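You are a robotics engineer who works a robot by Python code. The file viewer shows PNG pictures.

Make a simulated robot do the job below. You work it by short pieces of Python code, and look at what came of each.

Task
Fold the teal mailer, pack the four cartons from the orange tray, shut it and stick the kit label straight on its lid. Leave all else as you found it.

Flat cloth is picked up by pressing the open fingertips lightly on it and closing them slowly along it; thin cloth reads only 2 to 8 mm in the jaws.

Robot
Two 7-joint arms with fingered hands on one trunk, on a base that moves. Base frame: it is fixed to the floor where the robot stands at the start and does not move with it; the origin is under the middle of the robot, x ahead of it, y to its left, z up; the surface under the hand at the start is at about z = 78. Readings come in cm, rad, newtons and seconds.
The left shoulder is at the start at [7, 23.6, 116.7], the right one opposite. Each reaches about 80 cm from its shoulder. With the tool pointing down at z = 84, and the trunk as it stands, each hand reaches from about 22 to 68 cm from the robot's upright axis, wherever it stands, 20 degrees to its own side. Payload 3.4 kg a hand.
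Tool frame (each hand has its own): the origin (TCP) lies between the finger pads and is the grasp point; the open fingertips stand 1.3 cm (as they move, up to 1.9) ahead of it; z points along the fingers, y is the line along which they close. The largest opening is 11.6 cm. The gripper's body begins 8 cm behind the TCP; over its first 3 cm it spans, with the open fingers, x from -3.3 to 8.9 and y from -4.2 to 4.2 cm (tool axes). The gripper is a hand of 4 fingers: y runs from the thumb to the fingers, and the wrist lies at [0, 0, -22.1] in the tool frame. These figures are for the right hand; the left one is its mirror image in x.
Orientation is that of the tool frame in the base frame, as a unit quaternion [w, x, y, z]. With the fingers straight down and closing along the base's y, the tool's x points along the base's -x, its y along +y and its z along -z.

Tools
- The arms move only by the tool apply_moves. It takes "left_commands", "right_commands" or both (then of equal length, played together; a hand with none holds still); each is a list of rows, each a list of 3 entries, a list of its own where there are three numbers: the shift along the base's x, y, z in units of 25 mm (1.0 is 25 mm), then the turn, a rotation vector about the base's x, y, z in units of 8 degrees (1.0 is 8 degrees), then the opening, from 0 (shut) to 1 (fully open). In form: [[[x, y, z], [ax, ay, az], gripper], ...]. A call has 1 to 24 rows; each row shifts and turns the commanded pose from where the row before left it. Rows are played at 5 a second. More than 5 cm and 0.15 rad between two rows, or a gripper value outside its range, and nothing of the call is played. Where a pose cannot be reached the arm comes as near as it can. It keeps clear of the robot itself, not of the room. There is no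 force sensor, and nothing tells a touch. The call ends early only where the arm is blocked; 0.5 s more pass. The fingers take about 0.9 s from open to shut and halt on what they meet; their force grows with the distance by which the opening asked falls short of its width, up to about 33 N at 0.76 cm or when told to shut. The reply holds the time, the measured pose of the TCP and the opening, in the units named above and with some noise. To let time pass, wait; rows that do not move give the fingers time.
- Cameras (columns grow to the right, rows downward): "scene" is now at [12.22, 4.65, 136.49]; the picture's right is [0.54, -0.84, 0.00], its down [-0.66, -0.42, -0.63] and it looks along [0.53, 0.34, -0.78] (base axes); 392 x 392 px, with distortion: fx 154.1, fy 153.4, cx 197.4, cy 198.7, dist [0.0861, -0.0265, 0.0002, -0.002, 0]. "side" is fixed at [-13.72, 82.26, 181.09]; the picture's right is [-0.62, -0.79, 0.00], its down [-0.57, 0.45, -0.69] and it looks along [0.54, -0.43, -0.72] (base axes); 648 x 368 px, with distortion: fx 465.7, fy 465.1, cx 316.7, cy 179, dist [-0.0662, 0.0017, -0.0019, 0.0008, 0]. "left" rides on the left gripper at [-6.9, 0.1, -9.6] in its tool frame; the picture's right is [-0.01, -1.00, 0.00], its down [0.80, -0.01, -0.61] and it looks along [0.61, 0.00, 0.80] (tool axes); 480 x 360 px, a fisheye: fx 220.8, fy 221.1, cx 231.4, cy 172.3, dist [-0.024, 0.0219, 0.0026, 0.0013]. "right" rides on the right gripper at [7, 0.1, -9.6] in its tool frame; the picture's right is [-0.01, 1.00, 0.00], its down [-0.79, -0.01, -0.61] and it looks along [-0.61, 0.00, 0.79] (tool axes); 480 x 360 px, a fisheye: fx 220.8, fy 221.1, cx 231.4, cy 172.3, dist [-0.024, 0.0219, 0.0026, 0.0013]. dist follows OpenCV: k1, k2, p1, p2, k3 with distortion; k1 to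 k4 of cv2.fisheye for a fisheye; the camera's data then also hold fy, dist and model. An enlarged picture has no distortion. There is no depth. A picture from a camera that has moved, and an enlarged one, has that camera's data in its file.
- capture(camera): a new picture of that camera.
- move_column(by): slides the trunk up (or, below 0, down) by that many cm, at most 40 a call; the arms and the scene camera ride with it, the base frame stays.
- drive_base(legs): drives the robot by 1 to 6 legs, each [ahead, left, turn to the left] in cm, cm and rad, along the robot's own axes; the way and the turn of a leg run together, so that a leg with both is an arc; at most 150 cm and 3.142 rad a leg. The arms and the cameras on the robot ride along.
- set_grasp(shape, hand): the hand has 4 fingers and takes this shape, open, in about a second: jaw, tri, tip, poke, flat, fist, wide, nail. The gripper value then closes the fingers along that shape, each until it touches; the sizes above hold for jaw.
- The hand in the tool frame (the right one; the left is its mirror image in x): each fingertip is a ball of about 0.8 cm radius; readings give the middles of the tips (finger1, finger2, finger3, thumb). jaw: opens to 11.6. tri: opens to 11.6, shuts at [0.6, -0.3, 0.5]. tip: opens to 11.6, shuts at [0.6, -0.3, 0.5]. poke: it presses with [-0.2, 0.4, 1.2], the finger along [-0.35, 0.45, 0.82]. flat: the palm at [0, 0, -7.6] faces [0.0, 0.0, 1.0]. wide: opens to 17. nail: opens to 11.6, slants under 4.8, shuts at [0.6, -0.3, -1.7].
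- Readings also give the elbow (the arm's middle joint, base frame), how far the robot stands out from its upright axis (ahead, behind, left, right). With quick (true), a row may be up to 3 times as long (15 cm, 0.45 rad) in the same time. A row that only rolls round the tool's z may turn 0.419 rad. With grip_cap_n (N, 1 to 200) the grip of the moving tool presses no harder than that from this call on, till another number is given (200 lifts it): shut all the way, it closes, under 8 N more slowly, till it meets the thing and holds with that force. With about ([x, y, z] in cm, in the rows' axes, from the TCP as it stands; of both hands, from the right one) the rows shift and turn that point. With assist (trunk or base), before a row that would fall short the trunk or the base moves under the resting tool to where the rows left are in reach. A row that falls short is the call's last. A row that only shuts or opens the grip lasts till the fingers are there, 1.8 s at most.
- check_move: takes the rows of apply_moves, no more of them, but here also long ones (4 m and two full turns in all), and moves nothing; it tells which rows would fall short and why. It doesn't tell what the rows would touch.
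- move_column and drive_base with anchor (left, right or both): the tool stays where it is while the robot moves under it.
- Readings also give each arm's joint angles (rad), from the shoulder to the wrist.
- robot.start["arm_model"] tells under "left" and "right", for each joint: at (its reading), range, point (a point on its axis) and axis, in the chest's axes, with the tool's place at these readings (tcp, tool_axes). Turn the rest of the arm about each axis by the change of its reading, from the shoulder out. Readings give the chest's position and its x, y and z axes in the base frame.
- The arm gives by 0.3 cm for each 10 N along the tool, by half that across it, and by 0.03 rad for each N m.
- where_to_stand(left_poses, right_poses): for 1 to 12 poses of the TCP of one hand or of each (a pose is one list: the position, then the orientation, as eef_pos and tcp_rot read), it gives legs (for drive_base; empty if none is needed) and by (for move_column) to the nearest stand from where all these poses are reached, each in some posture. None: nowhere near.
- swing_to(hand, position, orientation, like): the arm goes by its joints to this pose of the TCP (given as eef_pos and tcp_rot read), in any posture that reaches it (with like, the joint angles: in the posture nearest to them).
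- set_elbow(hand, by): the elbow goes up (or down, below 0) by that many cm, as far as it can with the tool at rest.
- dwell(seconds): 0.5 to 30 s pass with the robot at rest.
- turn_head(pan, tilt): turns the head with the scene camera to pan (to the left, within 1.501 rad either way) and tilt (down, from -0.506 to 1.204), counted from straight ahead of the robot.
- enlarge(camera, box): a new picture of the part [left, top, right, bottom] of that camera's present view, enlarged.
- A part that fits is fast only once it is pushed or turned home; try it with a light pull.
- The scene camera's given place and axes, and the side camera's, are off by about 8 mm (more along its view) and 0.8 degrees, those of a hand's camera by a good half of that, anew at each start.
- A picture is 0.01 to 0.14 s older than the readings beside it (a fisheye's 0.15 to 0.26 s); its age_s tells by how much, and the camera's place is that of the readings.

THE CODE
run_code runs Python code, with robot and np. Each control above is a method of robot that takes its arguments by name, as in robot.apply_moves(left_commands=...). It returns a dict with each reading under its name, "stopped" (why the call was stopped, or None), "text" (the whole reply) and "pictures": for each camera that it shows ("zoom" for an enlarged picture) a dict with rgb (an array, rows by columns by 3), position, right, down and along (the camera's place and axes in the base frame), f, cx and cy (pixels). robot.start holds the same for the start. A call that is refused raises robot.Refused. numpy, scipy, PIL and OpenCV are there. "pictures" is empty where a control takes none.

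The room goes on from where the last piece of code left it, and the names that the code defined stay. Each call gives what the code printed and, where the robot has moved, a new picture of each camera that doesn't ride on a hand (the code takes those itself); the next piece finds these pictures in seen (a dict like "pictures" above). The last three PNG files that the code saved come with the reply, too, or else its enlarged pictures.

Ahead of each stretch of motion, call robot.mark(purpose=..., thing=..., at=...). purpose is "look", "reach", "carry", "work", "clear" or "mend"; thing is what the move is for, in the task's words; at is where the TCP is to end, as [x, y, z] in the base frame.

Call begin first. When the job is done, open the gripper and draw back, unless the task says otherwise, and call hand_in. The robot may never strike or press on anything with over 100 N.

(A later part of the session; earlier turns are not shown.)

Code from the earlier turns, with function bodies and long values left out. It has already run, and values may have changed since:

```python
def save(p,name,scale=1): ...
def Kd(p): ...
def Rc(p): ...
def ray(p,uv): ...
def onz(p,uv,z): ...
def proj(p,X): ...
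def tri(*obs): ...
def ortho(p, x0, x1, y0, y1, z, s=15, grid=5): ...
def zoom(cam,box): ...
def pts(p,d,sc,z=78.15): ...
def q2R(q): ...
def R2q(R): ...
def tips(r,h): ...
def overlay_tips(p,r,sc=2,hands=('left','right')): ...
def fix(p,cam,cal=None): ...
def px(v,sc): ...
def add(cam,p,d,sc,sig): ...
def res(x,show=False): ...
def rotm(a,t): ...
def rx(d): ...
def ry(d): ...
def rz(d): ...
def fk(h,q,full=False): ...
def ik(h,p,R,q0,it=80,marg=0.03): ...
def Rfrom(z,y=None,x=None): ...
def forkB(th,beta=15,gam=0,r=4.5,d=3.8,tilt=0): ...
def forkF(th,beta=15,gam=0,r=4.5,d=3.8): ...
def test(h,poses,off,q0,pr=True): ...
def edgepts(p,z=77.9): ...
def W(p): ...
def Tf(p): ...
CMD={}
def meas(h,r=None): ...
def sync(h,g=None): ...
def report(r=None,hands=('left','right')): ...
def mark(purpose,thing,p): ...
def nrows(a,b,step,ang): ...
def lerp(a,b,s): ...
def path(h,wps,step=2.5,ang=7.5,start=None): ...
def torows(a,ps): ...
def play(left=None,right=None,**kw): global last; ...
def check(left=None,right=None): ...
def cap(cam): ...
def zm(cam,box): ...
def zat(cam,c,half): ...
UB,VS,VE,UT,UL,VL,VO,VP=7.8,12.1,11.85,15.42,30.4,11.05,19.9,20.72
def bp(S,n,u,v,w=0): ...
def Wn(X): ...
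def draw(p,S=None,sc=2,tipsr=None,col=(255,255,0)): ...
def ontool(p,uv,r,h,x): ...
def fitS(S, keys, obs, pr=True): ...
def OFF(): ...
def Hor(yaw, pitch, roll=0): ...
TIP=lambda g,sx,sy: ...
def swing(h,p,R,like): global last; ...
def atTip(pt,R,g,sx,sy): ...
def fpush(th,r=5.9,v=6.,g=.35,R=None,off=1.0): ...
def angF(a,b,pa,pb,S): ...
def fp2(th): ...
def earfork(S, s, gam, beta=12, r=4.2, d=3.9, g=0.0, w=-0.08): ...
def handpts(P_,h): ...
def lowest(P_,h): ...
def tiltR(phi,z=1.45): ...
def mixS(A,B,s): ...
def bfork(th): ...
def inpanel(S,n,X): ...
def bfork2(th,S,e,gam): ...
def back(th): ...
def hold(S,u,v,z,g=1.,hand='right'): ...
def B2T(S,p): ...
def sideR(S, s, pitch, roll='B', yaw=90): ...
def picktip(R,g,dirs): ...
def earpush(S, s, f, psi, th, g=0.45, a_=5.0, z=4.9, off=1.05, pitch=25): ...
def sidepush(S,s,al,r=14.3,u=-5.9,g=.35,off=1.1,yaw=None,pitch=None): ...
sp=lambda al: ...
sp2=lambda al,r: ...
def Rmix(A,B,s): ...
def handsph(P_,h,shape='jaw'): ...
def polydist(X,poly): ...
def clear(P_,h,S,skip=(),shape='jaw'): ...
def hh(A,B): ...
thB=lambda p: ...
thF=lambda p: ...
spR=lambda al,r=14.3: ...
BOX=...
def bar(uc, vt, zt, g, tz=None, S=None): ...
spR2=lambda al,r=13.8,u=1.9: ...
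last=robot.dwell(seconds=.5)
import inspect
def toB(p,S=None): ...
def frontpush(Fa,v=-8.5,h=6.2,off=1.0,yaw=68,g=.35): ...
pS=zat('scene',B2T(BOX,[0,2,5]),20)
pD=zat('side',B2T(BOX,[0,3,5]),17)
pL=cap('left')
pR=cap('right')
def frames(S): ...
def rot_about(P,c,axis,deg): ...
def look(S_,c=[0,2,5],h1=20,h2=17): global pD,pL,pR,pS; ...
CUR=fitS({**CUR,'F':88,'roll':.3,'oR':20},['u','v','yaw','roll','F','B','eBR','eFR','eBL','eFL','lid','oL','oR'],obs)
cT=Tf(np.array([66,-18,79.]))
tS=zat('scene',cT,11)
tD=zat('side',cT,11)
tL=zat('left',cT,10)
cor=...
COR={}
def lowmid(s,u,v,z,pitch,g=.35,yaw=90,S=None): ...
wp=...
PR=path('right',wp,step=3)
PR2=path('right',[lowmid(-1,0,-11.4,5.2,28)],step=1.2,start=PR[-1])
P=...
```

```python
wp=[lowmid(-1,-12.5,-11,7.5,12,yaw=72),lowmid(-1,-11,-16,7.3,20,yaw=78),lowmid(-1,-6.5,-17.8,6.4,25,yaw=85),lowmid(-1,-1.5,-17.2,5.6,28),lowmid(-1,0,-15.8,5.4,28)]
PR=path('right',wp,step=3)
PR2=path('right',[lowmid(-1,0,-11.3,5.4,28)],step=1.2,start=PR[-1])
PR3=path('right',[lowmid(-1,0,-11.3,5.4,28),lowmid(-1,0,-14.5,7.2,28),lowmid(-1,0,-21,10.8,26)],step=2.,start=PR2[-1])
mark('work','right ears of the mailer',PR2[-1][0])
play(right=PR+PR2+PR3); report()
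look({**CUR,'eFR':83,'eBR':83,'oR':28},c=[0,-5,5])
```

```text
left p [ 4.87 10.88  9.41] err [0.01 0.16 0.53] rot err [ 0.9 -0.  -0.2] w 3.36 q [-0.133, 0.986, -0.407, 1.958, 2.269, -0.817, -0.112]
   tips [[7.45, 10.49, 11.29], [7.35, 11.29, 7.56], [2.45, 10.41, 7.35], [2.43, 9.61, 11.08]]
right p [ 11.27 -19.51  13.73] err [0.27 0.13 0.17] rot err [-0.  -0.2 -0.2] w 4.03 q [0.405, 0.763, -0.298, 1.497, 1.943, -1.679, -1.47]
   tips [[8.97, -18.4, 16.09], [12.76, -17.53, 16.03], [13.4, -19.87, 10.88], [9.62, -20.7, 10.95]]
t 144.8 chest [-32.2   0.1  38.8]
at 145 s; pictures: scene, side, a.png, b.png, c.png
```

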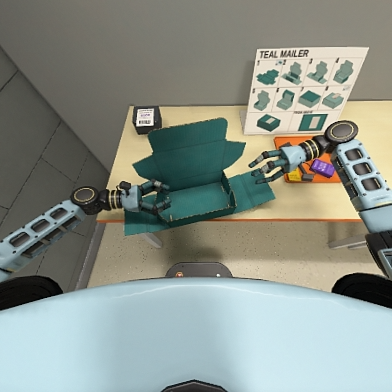

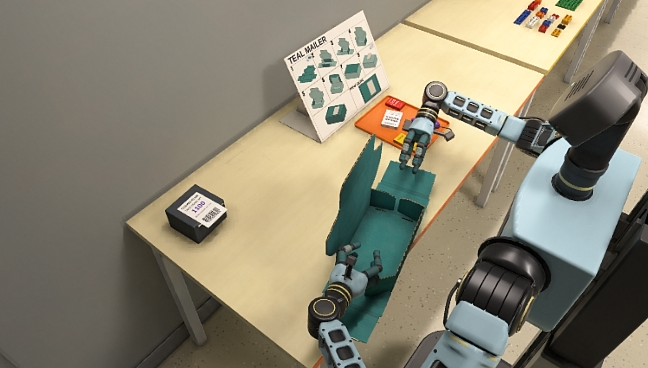

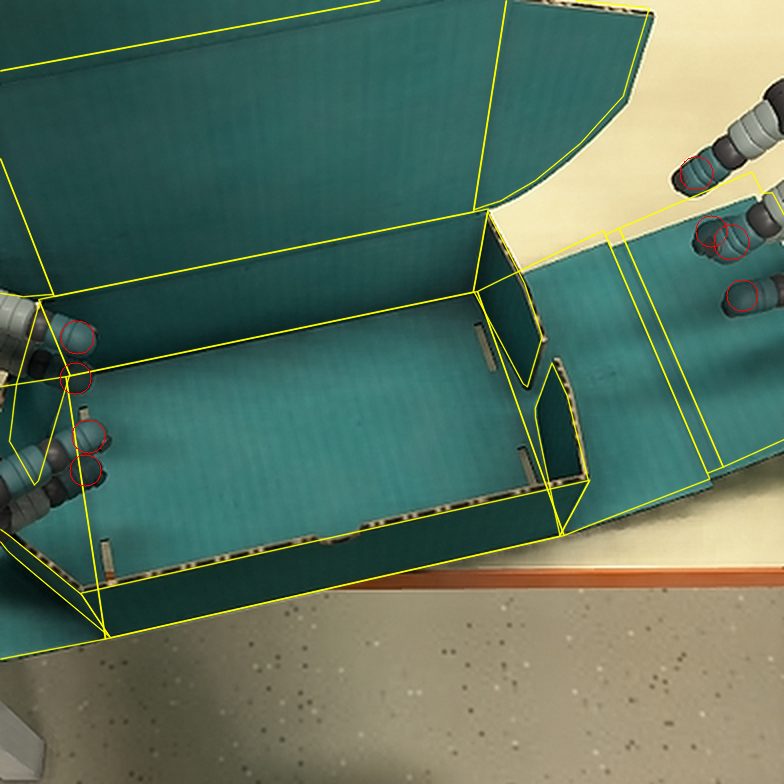

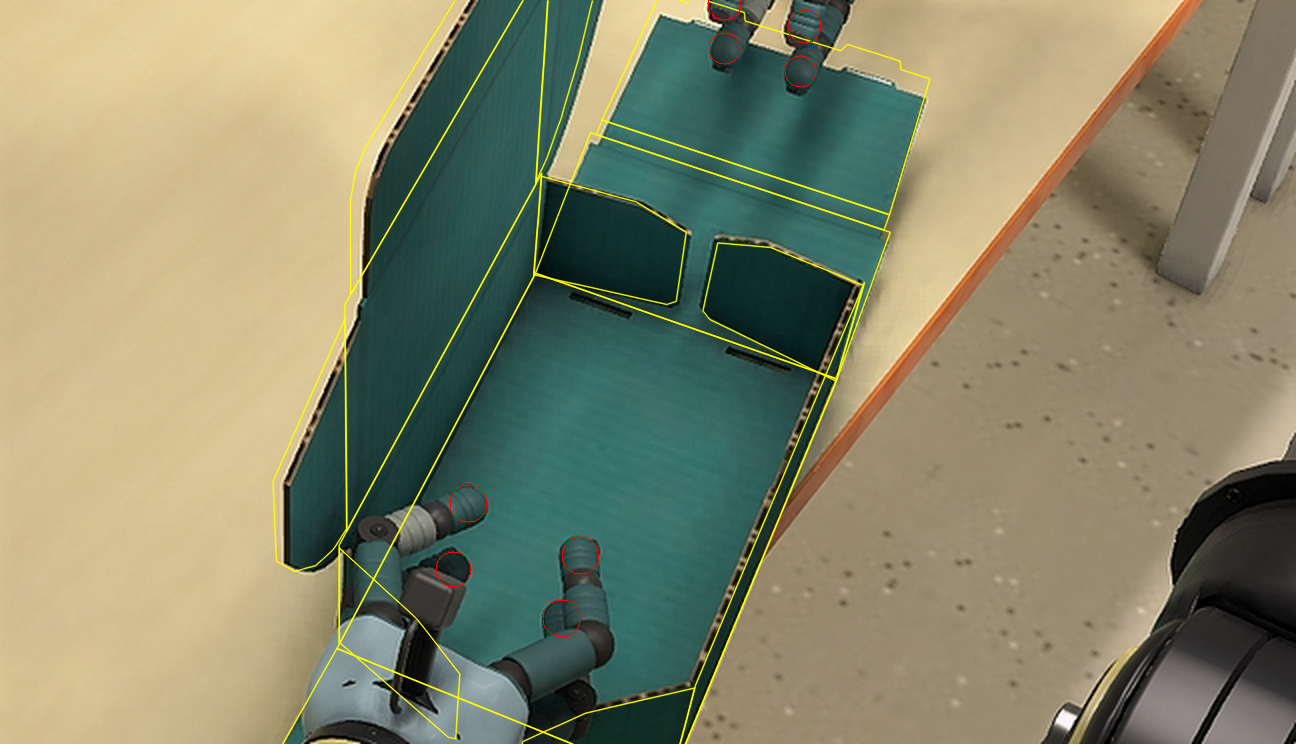

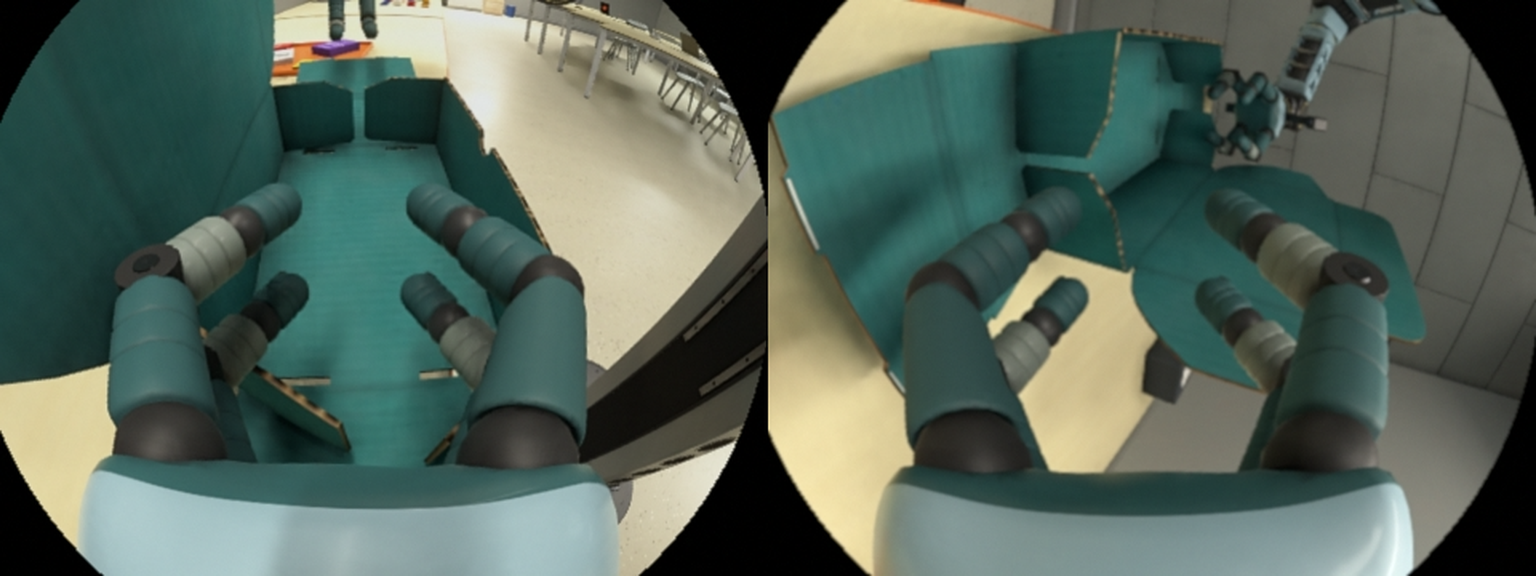

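```python
obs=[(pS,2,'F',(-15.42,11.85),(82,590)),(pS,2,'F',(-15.42,-11.85),(588,478)),(pS,2,'B',(15.42,-11.85),(489,211)),(pS,2,'base',(-7.8,-12),(562,535)),(pS,2,'base',(-7.8,12),(106,636)),
(pS,2,'eBR',(8.44,-19.03),(529,388)),(pS,2,'eBR',(13.57,-19.05),(545,341)),(pS,2,'eFR',(-13.57,-19.05),(557,359)),(pS,2,'oR',(-7.8,-19.9),(710,487)),(pS,2,'oR',(7.8,-19.9),(607,240)),(pS,2,'wR',(27.25,-17.78),(654,12)),(pS,2,'wR',(22,-17.78),(628,101)),
(pD,2,'B',(15.42,-11.85),(543,176)),(pD,2,'F',(-15.42,-11.85),(858,283)),(pD,2,'F',(-15.42,11.85),(692,686)),
(pD,2,'eBR',(13.57,-19.05),(690,232)),(pD,2,'eBR',(8.44,-19.03),(680,302)),(pD,2,'eFR',(-13.57,-19.05),(714,237)),(pD,2,'eFR',(-8.44,-19.03),(702,310)),
(pD,2,'wL',(27.25,17.78),(286,485)),(pD,2,'wL',(22,17.78),(286,563)),(pD,2,'iR',(-7.07,-28),(926,99)),(pD,2,'iR',(7.07,-28),(660,17)),(pD,2,'oR',(-7.8,-19.9),(887,238)),(pD,2,'oR',(7.8,-19.9),(590,143)),
(pR,1.6,'F',(-15.42,-11.85),(1121-768,32)),(pR,1.6,'B',(15.42,-11.85),(1130-768,272)),(pR,1.6,'oR',(-7.8,-19.9),(930-768,51)),(pR,1.6,'iR',(-7.07,-28),(775-768,118)),(pR,1.6,'eFR',(-13.57,-19.05),(1089-768,155)),(pR,1.6,'eBR',(13.57,-19.05),(1091-768,174))]
CUR=fitS({**CUR,'oR':22,'eFR':82,'eBR':82},['u','v','yaw','roll','F','B','eBR','eFR','lid','oR'],obs)
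BOX.update({k:CUR[k] for k in ('u','v','yaw','roll')})
save(draw(pR,CUR,2.5,last),'a.png')
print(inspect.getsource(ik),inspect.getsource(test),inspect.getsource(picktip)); print(robot.start['arm_model']['right'])
```

```text
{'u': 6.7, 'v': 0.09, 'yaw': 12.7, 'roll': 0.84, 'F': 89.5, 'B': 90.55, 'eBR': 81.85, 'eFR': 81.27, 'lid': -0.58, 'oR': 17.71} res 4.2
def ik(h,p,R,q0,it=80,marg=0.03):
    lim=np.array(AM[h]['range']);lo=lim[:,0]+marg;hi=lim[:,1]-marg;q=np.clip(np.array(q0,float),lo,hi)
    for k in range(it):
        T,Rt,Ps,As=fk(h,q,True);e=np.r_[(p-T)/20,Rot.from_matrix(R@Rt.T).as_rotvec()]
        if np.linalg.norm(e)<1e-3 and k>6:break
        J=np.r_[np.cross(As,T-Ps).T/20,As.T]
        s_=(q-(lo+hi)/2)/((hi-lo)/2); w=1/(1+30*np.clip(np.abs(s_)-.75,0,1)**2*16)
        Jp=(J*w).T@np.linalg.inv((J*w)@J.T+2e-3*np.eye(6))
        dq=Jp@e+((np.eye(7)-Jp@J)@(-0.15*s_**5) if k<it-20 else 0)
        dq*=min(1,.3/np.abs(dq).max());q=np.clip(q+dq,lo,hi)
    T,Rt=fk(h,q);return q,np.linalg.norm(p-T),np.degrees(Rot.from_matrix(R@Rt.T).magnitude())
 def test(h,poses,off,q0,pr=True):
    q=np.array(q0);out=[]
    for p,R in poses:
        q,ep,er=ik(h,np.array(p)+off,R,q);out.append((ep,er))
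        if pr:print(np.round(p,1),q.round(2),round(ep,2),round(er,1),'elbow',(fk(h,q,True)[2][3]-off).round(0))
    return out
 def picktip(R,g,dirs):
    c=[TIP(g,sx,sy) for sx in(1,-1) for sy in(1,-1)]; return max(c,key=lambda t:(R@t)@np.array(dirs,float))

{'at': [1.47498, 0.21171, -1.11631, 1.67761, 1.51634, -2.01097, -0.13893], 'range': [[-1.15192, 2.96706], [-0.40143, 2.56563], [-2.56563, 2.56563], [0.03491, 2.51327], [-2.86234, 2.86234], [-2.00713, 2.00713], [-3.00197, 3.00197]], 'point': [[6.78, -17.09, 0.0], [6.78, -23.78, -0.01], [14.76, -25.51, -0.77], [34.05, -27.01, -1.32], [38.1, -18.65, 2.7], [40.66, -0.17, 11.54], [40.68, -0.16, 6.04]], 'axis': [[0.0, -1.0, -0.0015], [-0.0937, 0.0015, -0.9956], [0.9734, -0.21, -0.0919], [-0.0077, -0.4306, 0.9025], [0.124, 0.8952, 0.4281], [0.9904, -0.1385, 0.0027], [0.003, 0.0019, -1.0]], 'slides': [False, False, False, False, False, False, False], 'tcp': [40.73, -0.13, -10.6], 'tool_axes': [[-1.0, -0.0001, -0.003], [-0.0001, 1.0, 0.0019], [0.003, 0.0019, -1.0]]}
at 145 s; pictures: a.png
```

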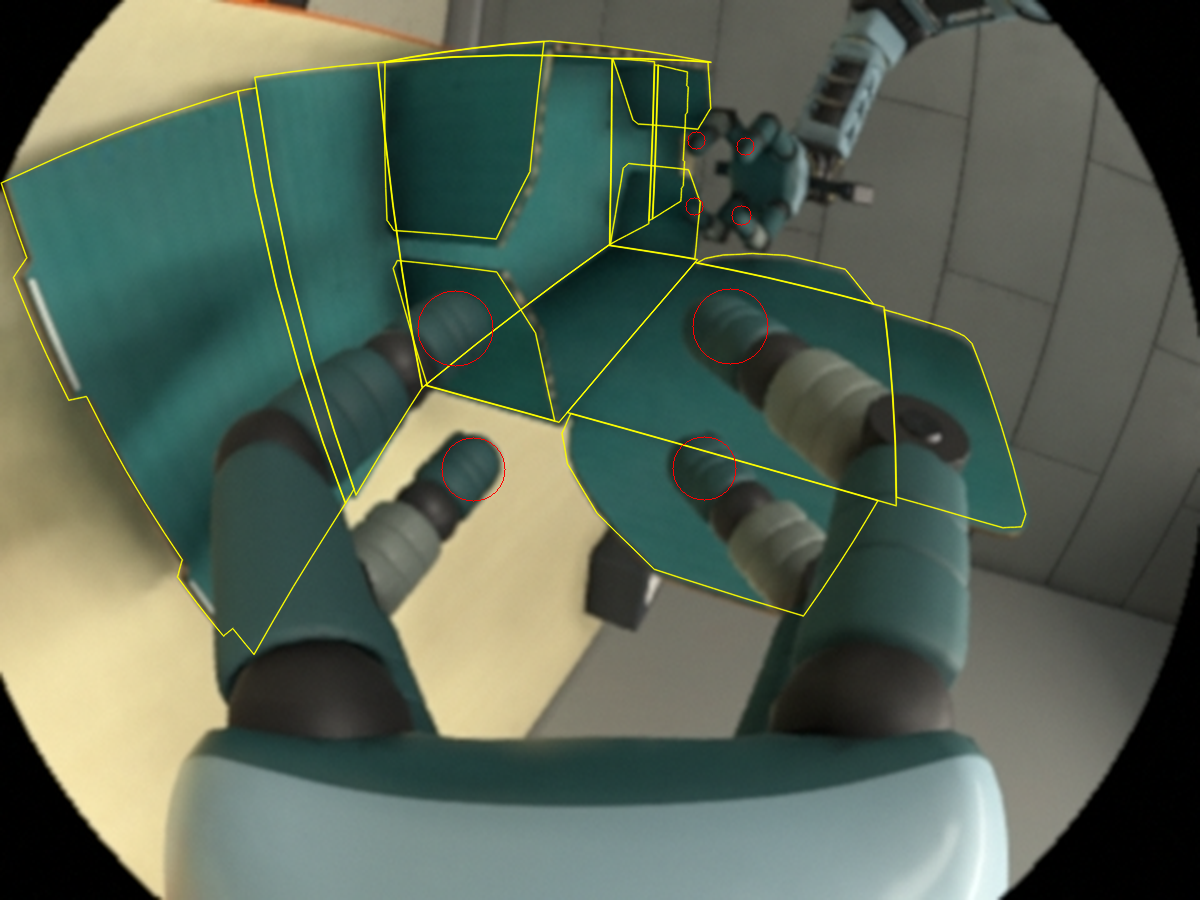

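```python
def lowat(s,X,pitch,g=.35,yaw=90,S=None):
    S=S or BOX; R=sideR(S,s,pitch,'A',yaw); ys=1 if (R[:,1]@(rz(S['yaw'])@np.array([0,s*np.sin(np.radians(pitch)),-np.cos(np.radians(pitch))])))>0 else -1
    return [np.array(X)-R@np.array([0,ys*(.8+5.8*g),.5]),R,g]
def onpanel(s,al,r,off,u=-.3,S=None):
    S=S or BOX; n='oL' if s>0 else 'oR'
    return bp({**S,n:al},n,u,s*(VS+r),-off)
U0=-.3
wA=[lowmid(-1,U0,-27,10.3,22,yaw=88),lowmid(-1,U0,-29.5,7.5,16,yaw=86),lowmid(-1,U0,-29.5,4.2,12,yaw=86),lowmid(-1,U0,-28.3,3.7,12,yaw=86),lowmid(-1,U0,-25.6,3.7,12,yaw=86)]
PA=path('right',wA,step=2.2)
als=[20,24,29,35,42,50,58,66,73,79,84,88,90.5]
PB=[lowat(-1,onpanel(-1,a,13.9,np.interp(a,[20,90],[1.,1.15])),np.interp(a,[20,60,90],[12,4,-4]),yaw=np.interp(a,[20,70],[86,90])) for a in als]
wC=[lowat(-1,onpanel(-1,90.5,9.5,1.1),-5,.38),lowat(-1,onpanel(-1,90,7,1.15),-3,.5),lowat(-1,onpanel(-1,90,4.3,1.3),1.5,.64)]
PC=path('right',wC,step=1.6,start=PB[-1])
for P in PA: print(toB(P[0]).round(1),clear(P,'right',CUR),lowest(P,'right'))
for P,a in zip(PB,als): print(a,toB(P[0]).round(1),clear(P,'right',{**CUR,'oR':a}),clear(P,'right',{**CUR,'oR':a},skip=('oR','iR','sR')))
for P in PC: print(toB(P[0]).round(1),clear(P,'right',{**CUR,'oR':90,'eFR':90,'eBR':90}),lowest(P,'right'))
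check(right=PA+PB+PC)
_=test('right',[(P[0],P[1]) for P in (PA+PB+PC)[::3]],OFF(),last['right_joint angles'])
```

```text
[ -0.2 -22.3  13.4] (4.2, 'iR', 'pip') 9.73
[ -0.2 -24.3  13.3] (4.0, 'iR', 'fin') 9.56
[ -0.3 -26.4  13.1] (3.7, 'iR', 'tip') 9.4
[ -0.3 -27.8  11.7] (2.3, 'iR', 'tip') 7.78
[ -0.3 -29.2  10.4] (1.6, 'iR', 'tip') 6.13
[ -0.3 -29.3   8.7] (0.9, 'iR', 'tip') 4.3
[ -0.3 -29.4   7.1] (1.4, 'iR', 'tip') 2.48
[ -0.3 -28.2   6.6] (1.1, 'iR', 'tip') 1.98
[ -0.3 -26.9   6.6] (0.7, 'iR', 'tip') 1.98
[ -0.3 -25.5   6.6] (0.2, 'iR', 'tip') 1.98
20 [ -0.3 -25.3   7.5] (-0.1, 'iR', 'tip') (9.3, 'wR', 'tip')
24 [ -0.3 -25.1   8.4] (-0.1, 'iR', 'tip') (8.8, 'wR', 'tip')
29 [ -0.3 -24.7   9.5] (-0.1, 'iR', 'tip') (8.2, 'wR', 'tip')
35 [ -0.3 -24.   10.8] (-0.1, 'iR', 'tip') (7.5, 'wR', 'tip')
42 [ -0.3 -23.1  12.2] (-0.1, 'iR', 'tip') (6.8, 'wR', 'tip')
50 [ -0.3 -21.9  13.6] (-0.1, 'iR', 'tip') (6.2, 'wR', 'tip')
58 [ -0.3 -20.5  14.8] (-0.0, 'iR', 'tip') (5.7, 'wR', 'tip')
66 [ -0.3 -19.   15.8] (0.0, 'iR', 'tip') (5.3, 'wR', 'tip')
73 [ -0.3 -17.5  16.5] (0.0, 'iR', 'tip') (5.3, 'wR', 'tip')
79 [ -0.3 -16.2  16.9] (0.0, 'iR', 'tip') (5.2, 'wR', 'fin')
84 [ -0.3 -15.1  17.2] (0.1, 'iR', 'tip') (5.2, 'wR', 'fin')
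88 [ -0.3 -14.2  17.3] (0.1, 'iR', 'tip') (5.2, 'wR', 'pip')
90.5 [ -0.3 -13.6  17.3] (0.1, 'iR', 'tip') (5.1, 'wR', 'pip')
[ -0.3 -13.7  15.9] (-0.1, 'iR', 'tip') 8.93
[ -0.3 -13.7  14.5] (-0.1, 'iR', 'tip') 7.39
[ -0.3 -13.7  13.1] (-0.1, 'iR', 'tip') 5.85
[ -0.3 -13.8  12.2] (-0.0, 'sR', 'tip') 5.34
[ -0.3 -13.8  11.3] (0.1, 'oR', 'tip') 4.83
[ -0.3 -13.8  10.4] (0.1, 'oR', 'tip') 4.44
[ -0.3 -13.7   9.4] (0.1, 'iR', 'tip') 3.58
every row is in reach
right fingertips at the last pose, as now bent (base frame): [[38.9, 11.0, 90.2], [42.3, 12.7, 90.2], [42.3, 12.7, 84.5], [38.9, 11.0, 84.6]]
[ 11.4 -21.7  13.4] [ 0.5   0.92 -0.52  1.42  2.14 -1.59 -1.59] 0.0 0.0 elbow [-15. -44.  24.]
[ 12.5 -27.1  11.7] [ 0.62  0.94 -0.69  1.12  2.31 -1.68 -1.8 ] 0.0 0.0 elbow [-14. -45.  26.]
[ 12.9 -28.7   7.1] [ 0.73  0.79 -0.86  0.7   2.39 -1.82 -2.05] 0.01 0.0 elbow [-10. -42.  24.]
[ 12.  -24.9   6.6] [ 0.56  0.79 -0.69  0.93  2.32 -1.71 -1.95] 0.0 0.0 elbow [-13. -42.  23.]
[ 11.8 -24.    9.5] [ 0.52  0.82 -0.61  1.05  2.33 -1.7  -1.86] 0.0 0.0 elbow [-14. -43.  23.]
[ 11.2 -21.3  13.6] [ 0.45  0.8  -0.48  1.22  2.34 -1.69 -1.72] 0.0 0.0 elbow [-14. -42.  22.]
[ 10.3 -17.1  16.5] [ 0.37  0.7  -0.36  1.36  2.32 -1.66 -1.6 ] 0.01 0.0 elbow [-15. -41.  20.]
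[  9.5 -13.8  17.3] [ 0.31  0.61 -0.3   1.43  2.28 -1.63 -1.55] 0.01 0.0 elbow [-16. -39.  18.]
[  9.4 -13.3  14.5] [ 0.31  0.58 -0.35  1.34  2.29 -1.64 -1.64] 0.01 0.0 elbow [-16. -38.  17.]
[  9.4 -13.5  11.3] [ 0.34  0.59 -0.43  1.24  2.28 -1.65 -1.74] 0.01 0.0 elbow [-15. -38.  18.]
at 145 s; pictures: scene, side
```

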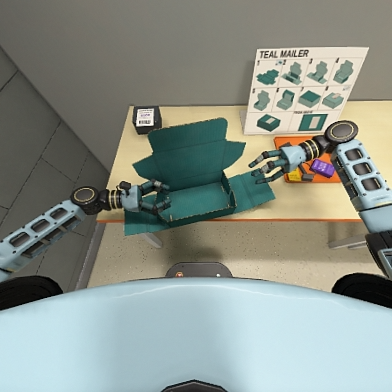

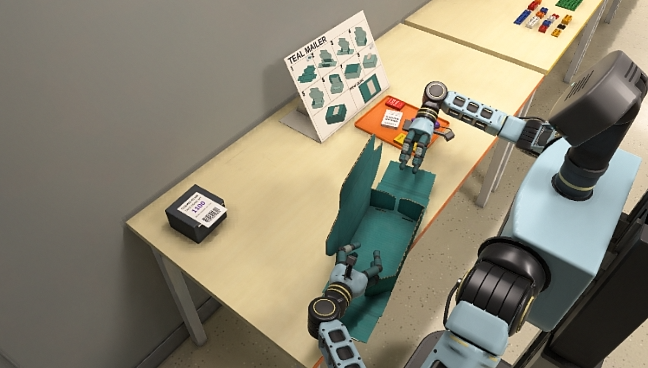

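```python
wA=[lowmid(-1,U0,-27,10.3,22,yaw=88),lowmid(-1,U0,-29.9,7.5,16,yaw=86),lowmid(-1,U0,-29.9,4.1,13,yaw=86),lowmid(-1,U0,-28.6,3.55,13,yaw=86),lowmid(-1,U0,-25.6,3.55,12,yaw=86)]
PA=path('right',wA,step=2.2)
mark('work','right side wall of the mailer',PB[-1][0])
play(right=PA+PB[:8]); report()
look({**CUR,'eFR':88,'eBR':88,'oR':66},c=[0,-5,7])
```

```text
left p [ 5.13 10.98  9.23] err [0.27 0.26 0.35] rot err [ 0.7 -0.1 -0. ] w 3.34 q [-0.131, 0.983, -0.408, 1.951, 2.269, -0.822, -0.117]
   tips [[7.71, 10.6, 11.11], [7.68, 11.37, 7.34], [2.72, 10.5, 7.17], [2.69, 9.71, 10.9]]
right p [ 10.67 -18.44  15.81] err [0.1  0.03 0.01] rot err [-0.1  0.1 -0.3] w 4.15 q [0.335, 0.611, -0.195, 1.33, 2.169, -1.765, -1.552]
   tips [[8.62, -18.36, 18.62], [12.4, -17.49, 18.55], [12.53, -17.63, 12.86], [8.74, -18.52, 12.99]]
t 148.9 chest [-32.1  -0.   38.9]
at 149 s; pictures: scene, side, a.png, b.png, c.png
```

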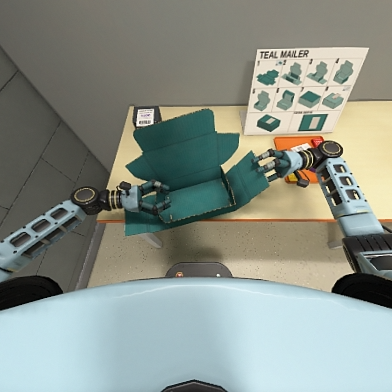

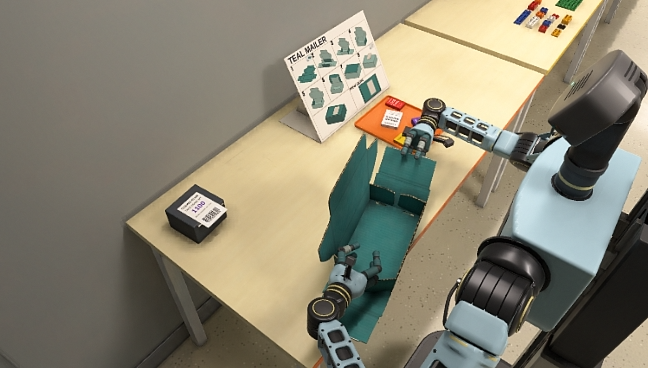

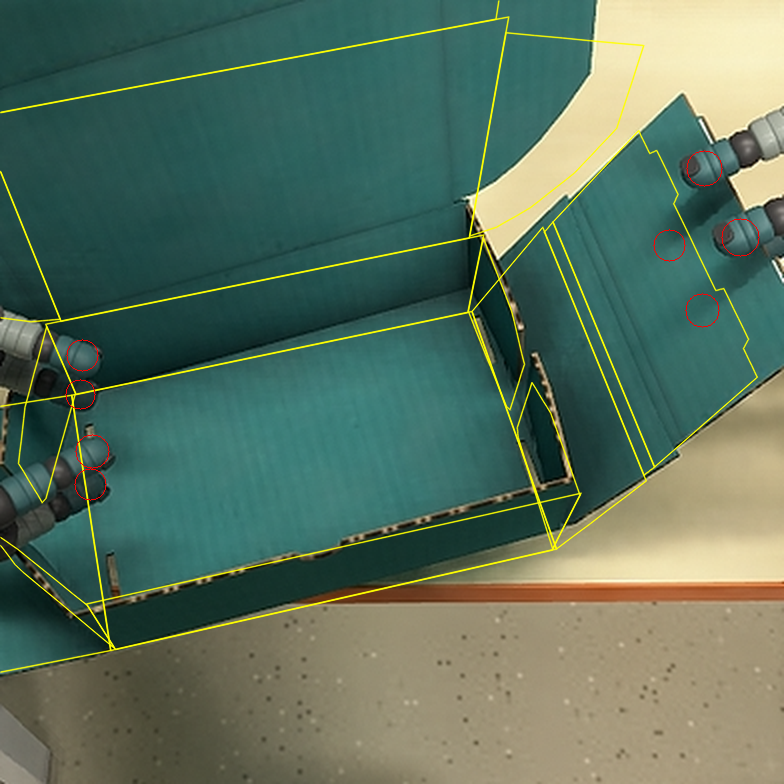

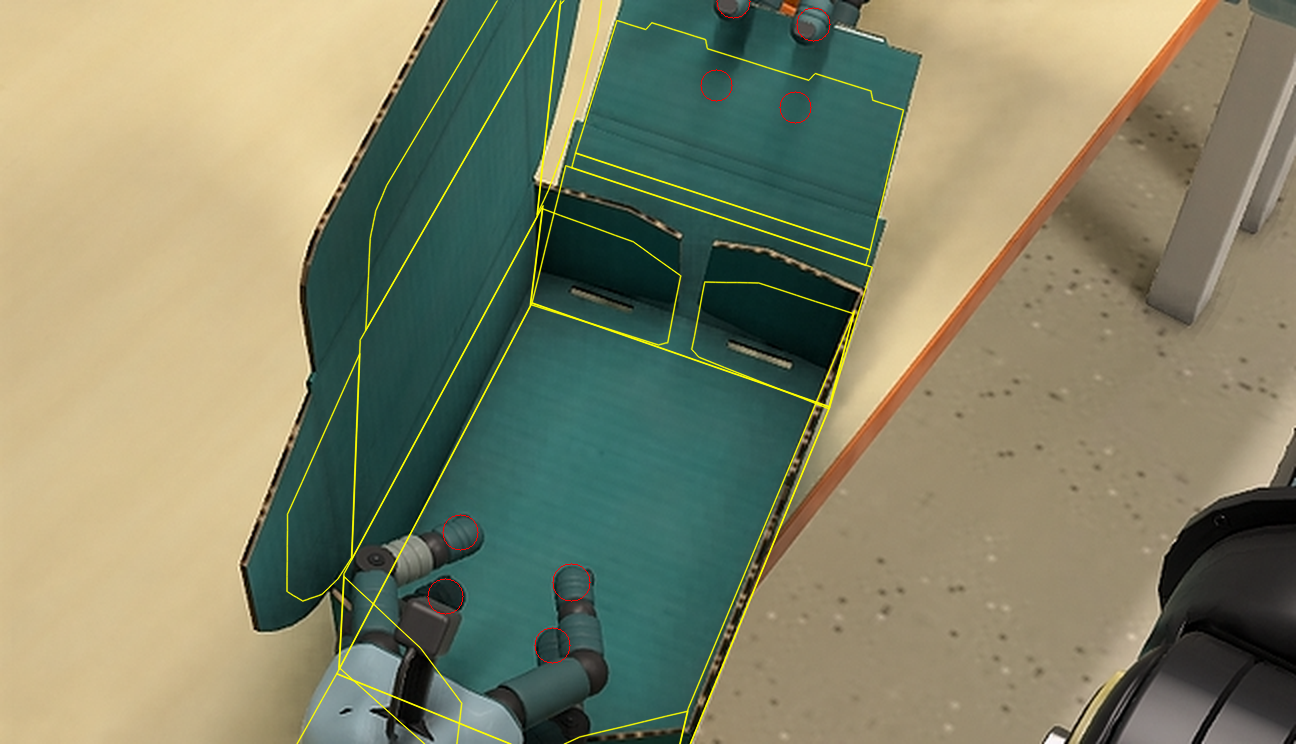

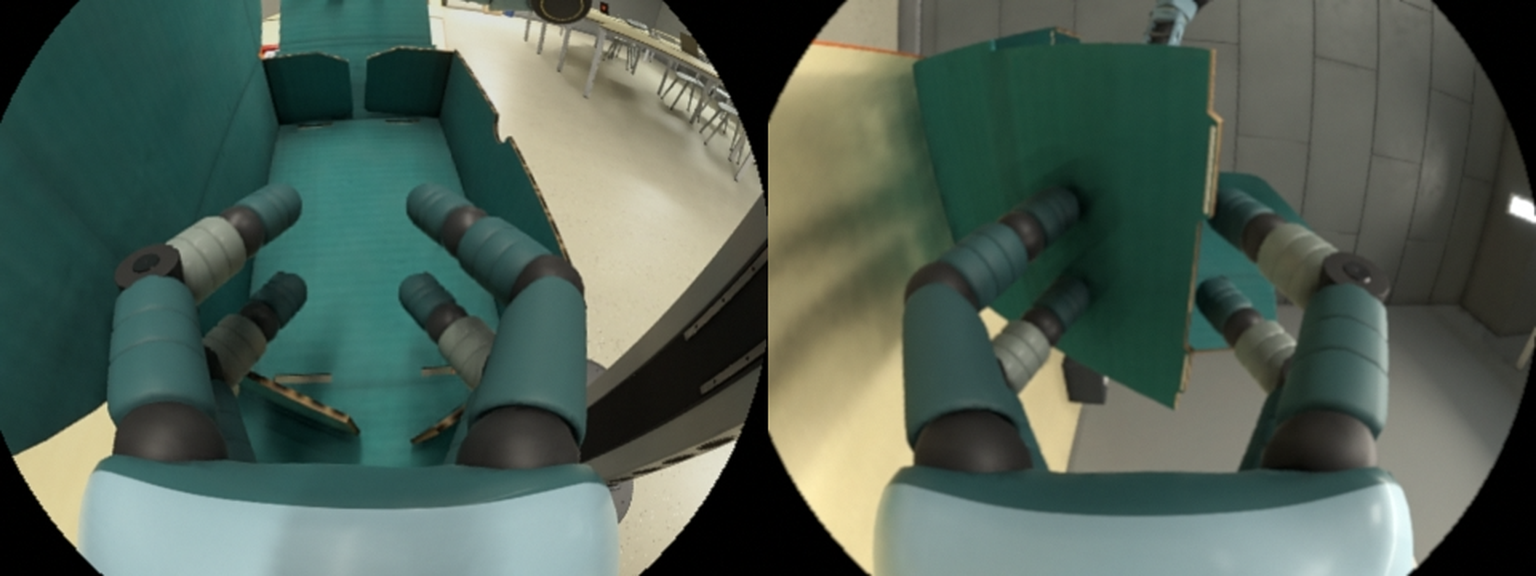

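```python
obs=[(pS,2,'F',(-15.42,11.85),(73,614)),(pS,2,'F',(-15.42,-11.85),(570,481)),(pS,2,'B',(15.42,-11.85),(468,203)),(pS,2,'base',(-7.8,12),(114,649)),
(pS,2,'eBR',(13.57,-19.05),(521,329)),(pS,2,'eFR',(-13.57,-19.05),(535,353)),(pS,2,'oR',(-7.8,-19.9),(679,455)),(pS,2,'oR',(7.8,-19.9),(568,196)),(pS,2,'iR',(7.07,-28),(683,94)),
(pD,2,'B',(15.42,-11.85),(536,180)),(pD,2,'F',(-15.42,-11.85),(860,291)),(pD,2,'F',(-15.42,11.85),(688,730)),
(pD,2,'eBR',(13.57,-19.05),(681,236)),(pD,2,'eFR',(-13.57,-19.05),(714,243)),
(pD,2,'wL',(27.25,17.78),(243,567)),(pD,2,'wL',(22,17.78),(254,629)),(pD,2,'iR',(-7.07,-28),(921,56)),(pD,2,'oR',(-7.8,-19.9),(885,221)),(pD,2,'oR',(7.8,-19.9),(577,121)),
(pR,1.6,'base',(-7.8,-12.1),(914-768,63)),(pR,1.6,'iR',(-7.07,-28),(1214-768,49)),(pR,1.6,'iR',(7.07,-28),(1176-768,407)),
(pL,1.6,'F',(-15.42,-11.85),(455,52)),(pL,1.6,'B',(15.42,-11.85),(265,60)),(pL,1.6,'eBL',(8.44,19.03),(356,432)),(pL,1.6,'eFL',(-8.44,19.03),(413,443))]
CUR=fitS({**CUR,'oR':50,'roll':6},['u','v','yaw','roll','F','B','eBR','eFR','oR','eBL','eFL','sR'],obs)
save(draw(pS,CUR,2,last),'a.png');save(draw(pD,CUR,2,last),'b.png');save(draw(pL,CUR,2.5,last),'c.png')
for h in ('left','right'):
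  for t in Tf(tips(last,h)): print(h,toB(t,CUR).round(2), inpanel(CUR,'oR',t).round(2) if h=='right' else '')
```

```text
{'u': 6.69, 'v': 0.06, 'yaw': 12.54, 'roll': 8.07, 'F': 87.28, 'B': 88.46, 'eBR': 85.22, 'eFR': 84.1, 'oR': 49.71, 'eBL': 70.71, 'eFL': 64.1, 'sR': 4.08} res 3.4
left [ 3.28 10.07 11.11] 
left [ 3.42 10.83  7.34] 
left [-1.61 11.06  7.17] 
left [-1.81 10.29 10.9 ] 
right [ -2.12 -18.4   18.62] [ -2.12 -28.25   2.45]
right [  1.76 -18.38  18.55] [  1.76 -28.18   2.44]
right [  1.86 -18.53  12.86] [  1.86 -23.45  -0.73]
right [ -2.03 -18.58  12.99] [ -2.03 -23.59  -0.71]
at 149 s; pictures: a.png, b.png, c.png
```

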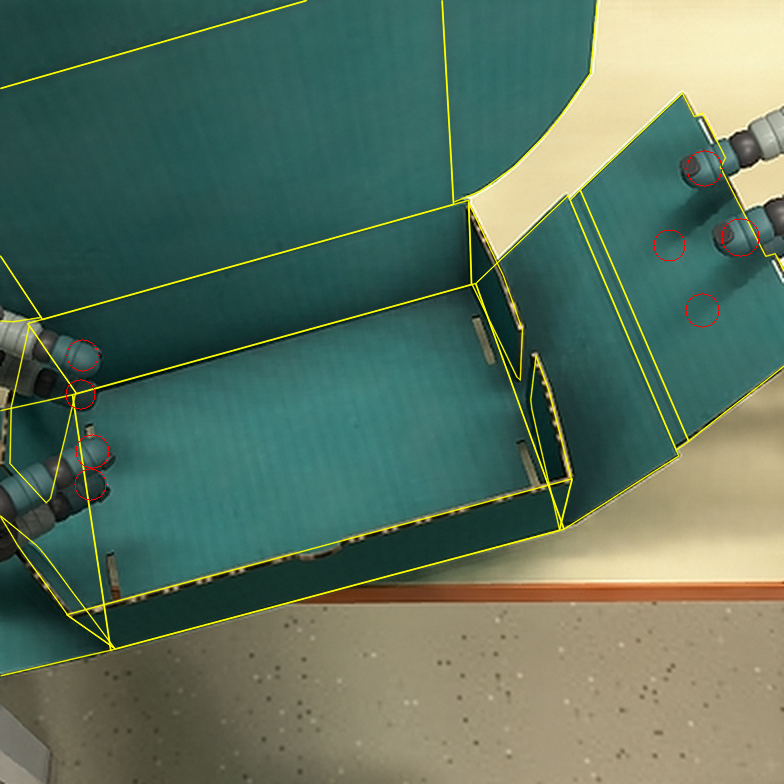

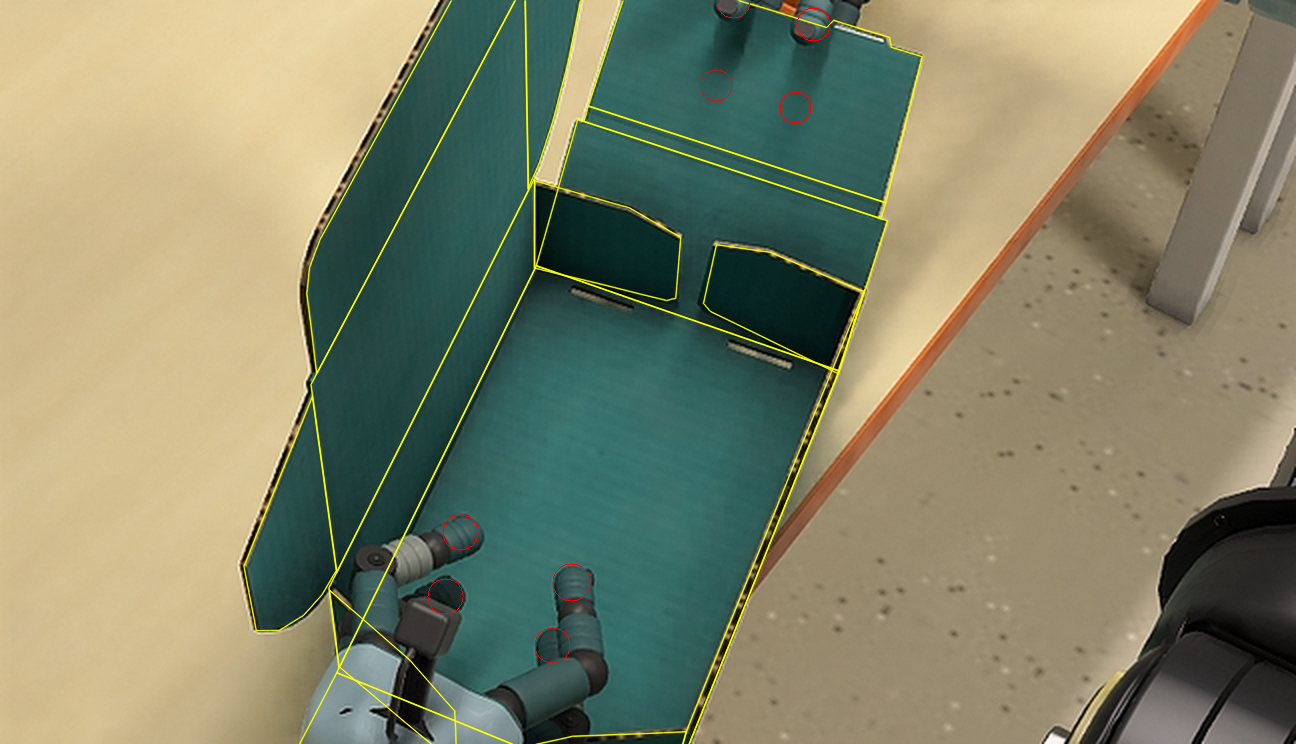

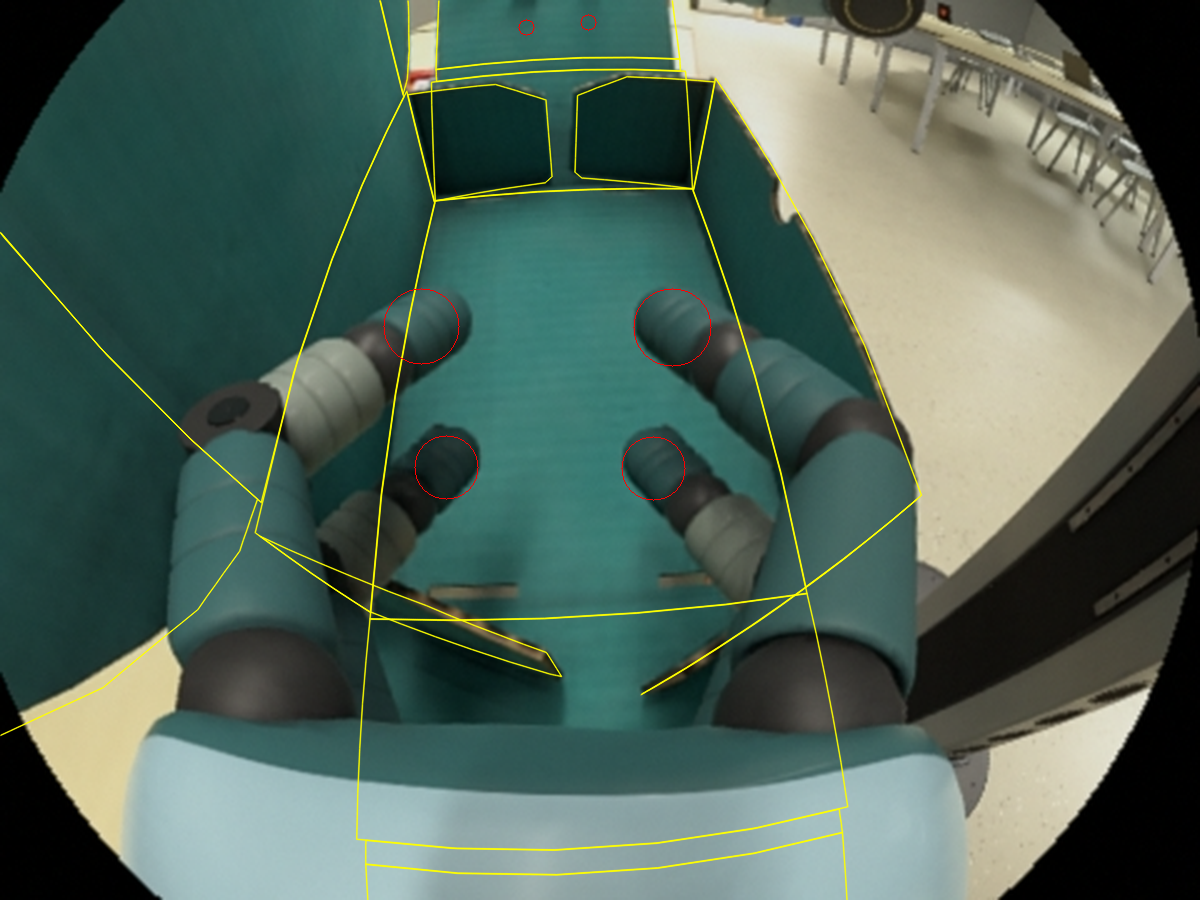

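```python
BOX.update({k:CUR[k] for k in ('u','v','yaw')}); BOX['roll']=0
st=[(7.5,52,11,.5,2),(7,55,10.2,.65,2),(6,59,9.2,.8,1),(5,64,8.2,.92,1),(4,69,7.4,1.,0),(3,74,6.9,1.,0)]
PS=[lowat(-1,onpanel(-1,a,r,.95,S={**BOX,'roll':ro}),pi,g) for ro,a,r,g,pi in st]
for P,(ro,a,r,g,pi) in zip(PS,st): print(toB(P[0]).round(1),clear(P,'right',{**CUR,'oR':a,'roll':ro,'sR':2}),lowest(P,'right'))
L0=CMD['left']; L1=[L0[0]+np.array([0,0,-.12]),L0[1],L0[2]]
mark('work','right side wall of the mailer',PS[-1][0])
play(left=[L1],right=PS); report()
look({**CUR,'eFR':88,'eBR':88,'oR':74,'roll':3},c=[0,-5,7])
```

```text
[ -0.3 -18.7  16.1] (-0.0, 'iR', 'tip') 10.49
[ -0.3 -17.9  16.3] (-0.0, 'iR', 'tip') 10.5
[ -0.3 -17.1  16.2] (-0.1, 'iR', 'tip') 9.82
[ -0.3 -16.2  15.8] (-0.1, 'sR', 'tip') 8.77
[ -0.3 -15.6  15.3] (-0.1, 'oR', 'tip') 7.84
[ -0.3 -15.   14.6] (-0.1, 'oR', 'tip') 7.13
left p [ 5.16 11.01  9.18] err [0.3  0.28 0.42] rot err [ 0.7  0.  -0.1] w 3.35 q [-0.129, 0.981, -0.41, 1.95, 2.269, -0.824, -0.117]
   tips [[7.74, 10.62, 11.06], [7.72, 11.34, 7.3], [2.74, 10.53, 7.13], [2.72, 9.74, 10.86]]
right p [  9.87 -14.63  14.69] err [0.2  0.06 0.06] rot err [-0.1  0.2  0.1] w 11.63 q [0.297, 0.555, -0.239, 1.374, 2.161, -1.698, -1.566]
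   tips [[7.89, -14.56, 21.3], [11.65, -13.67, 21.24], [11.58, -13.83, 7.88], [7.88, -14.64, 8.0]]
t 150.7 chest [-32.1  -0.   38.9]
at 151 s; pictures: scene, side, a.png, b.png, c.png
```

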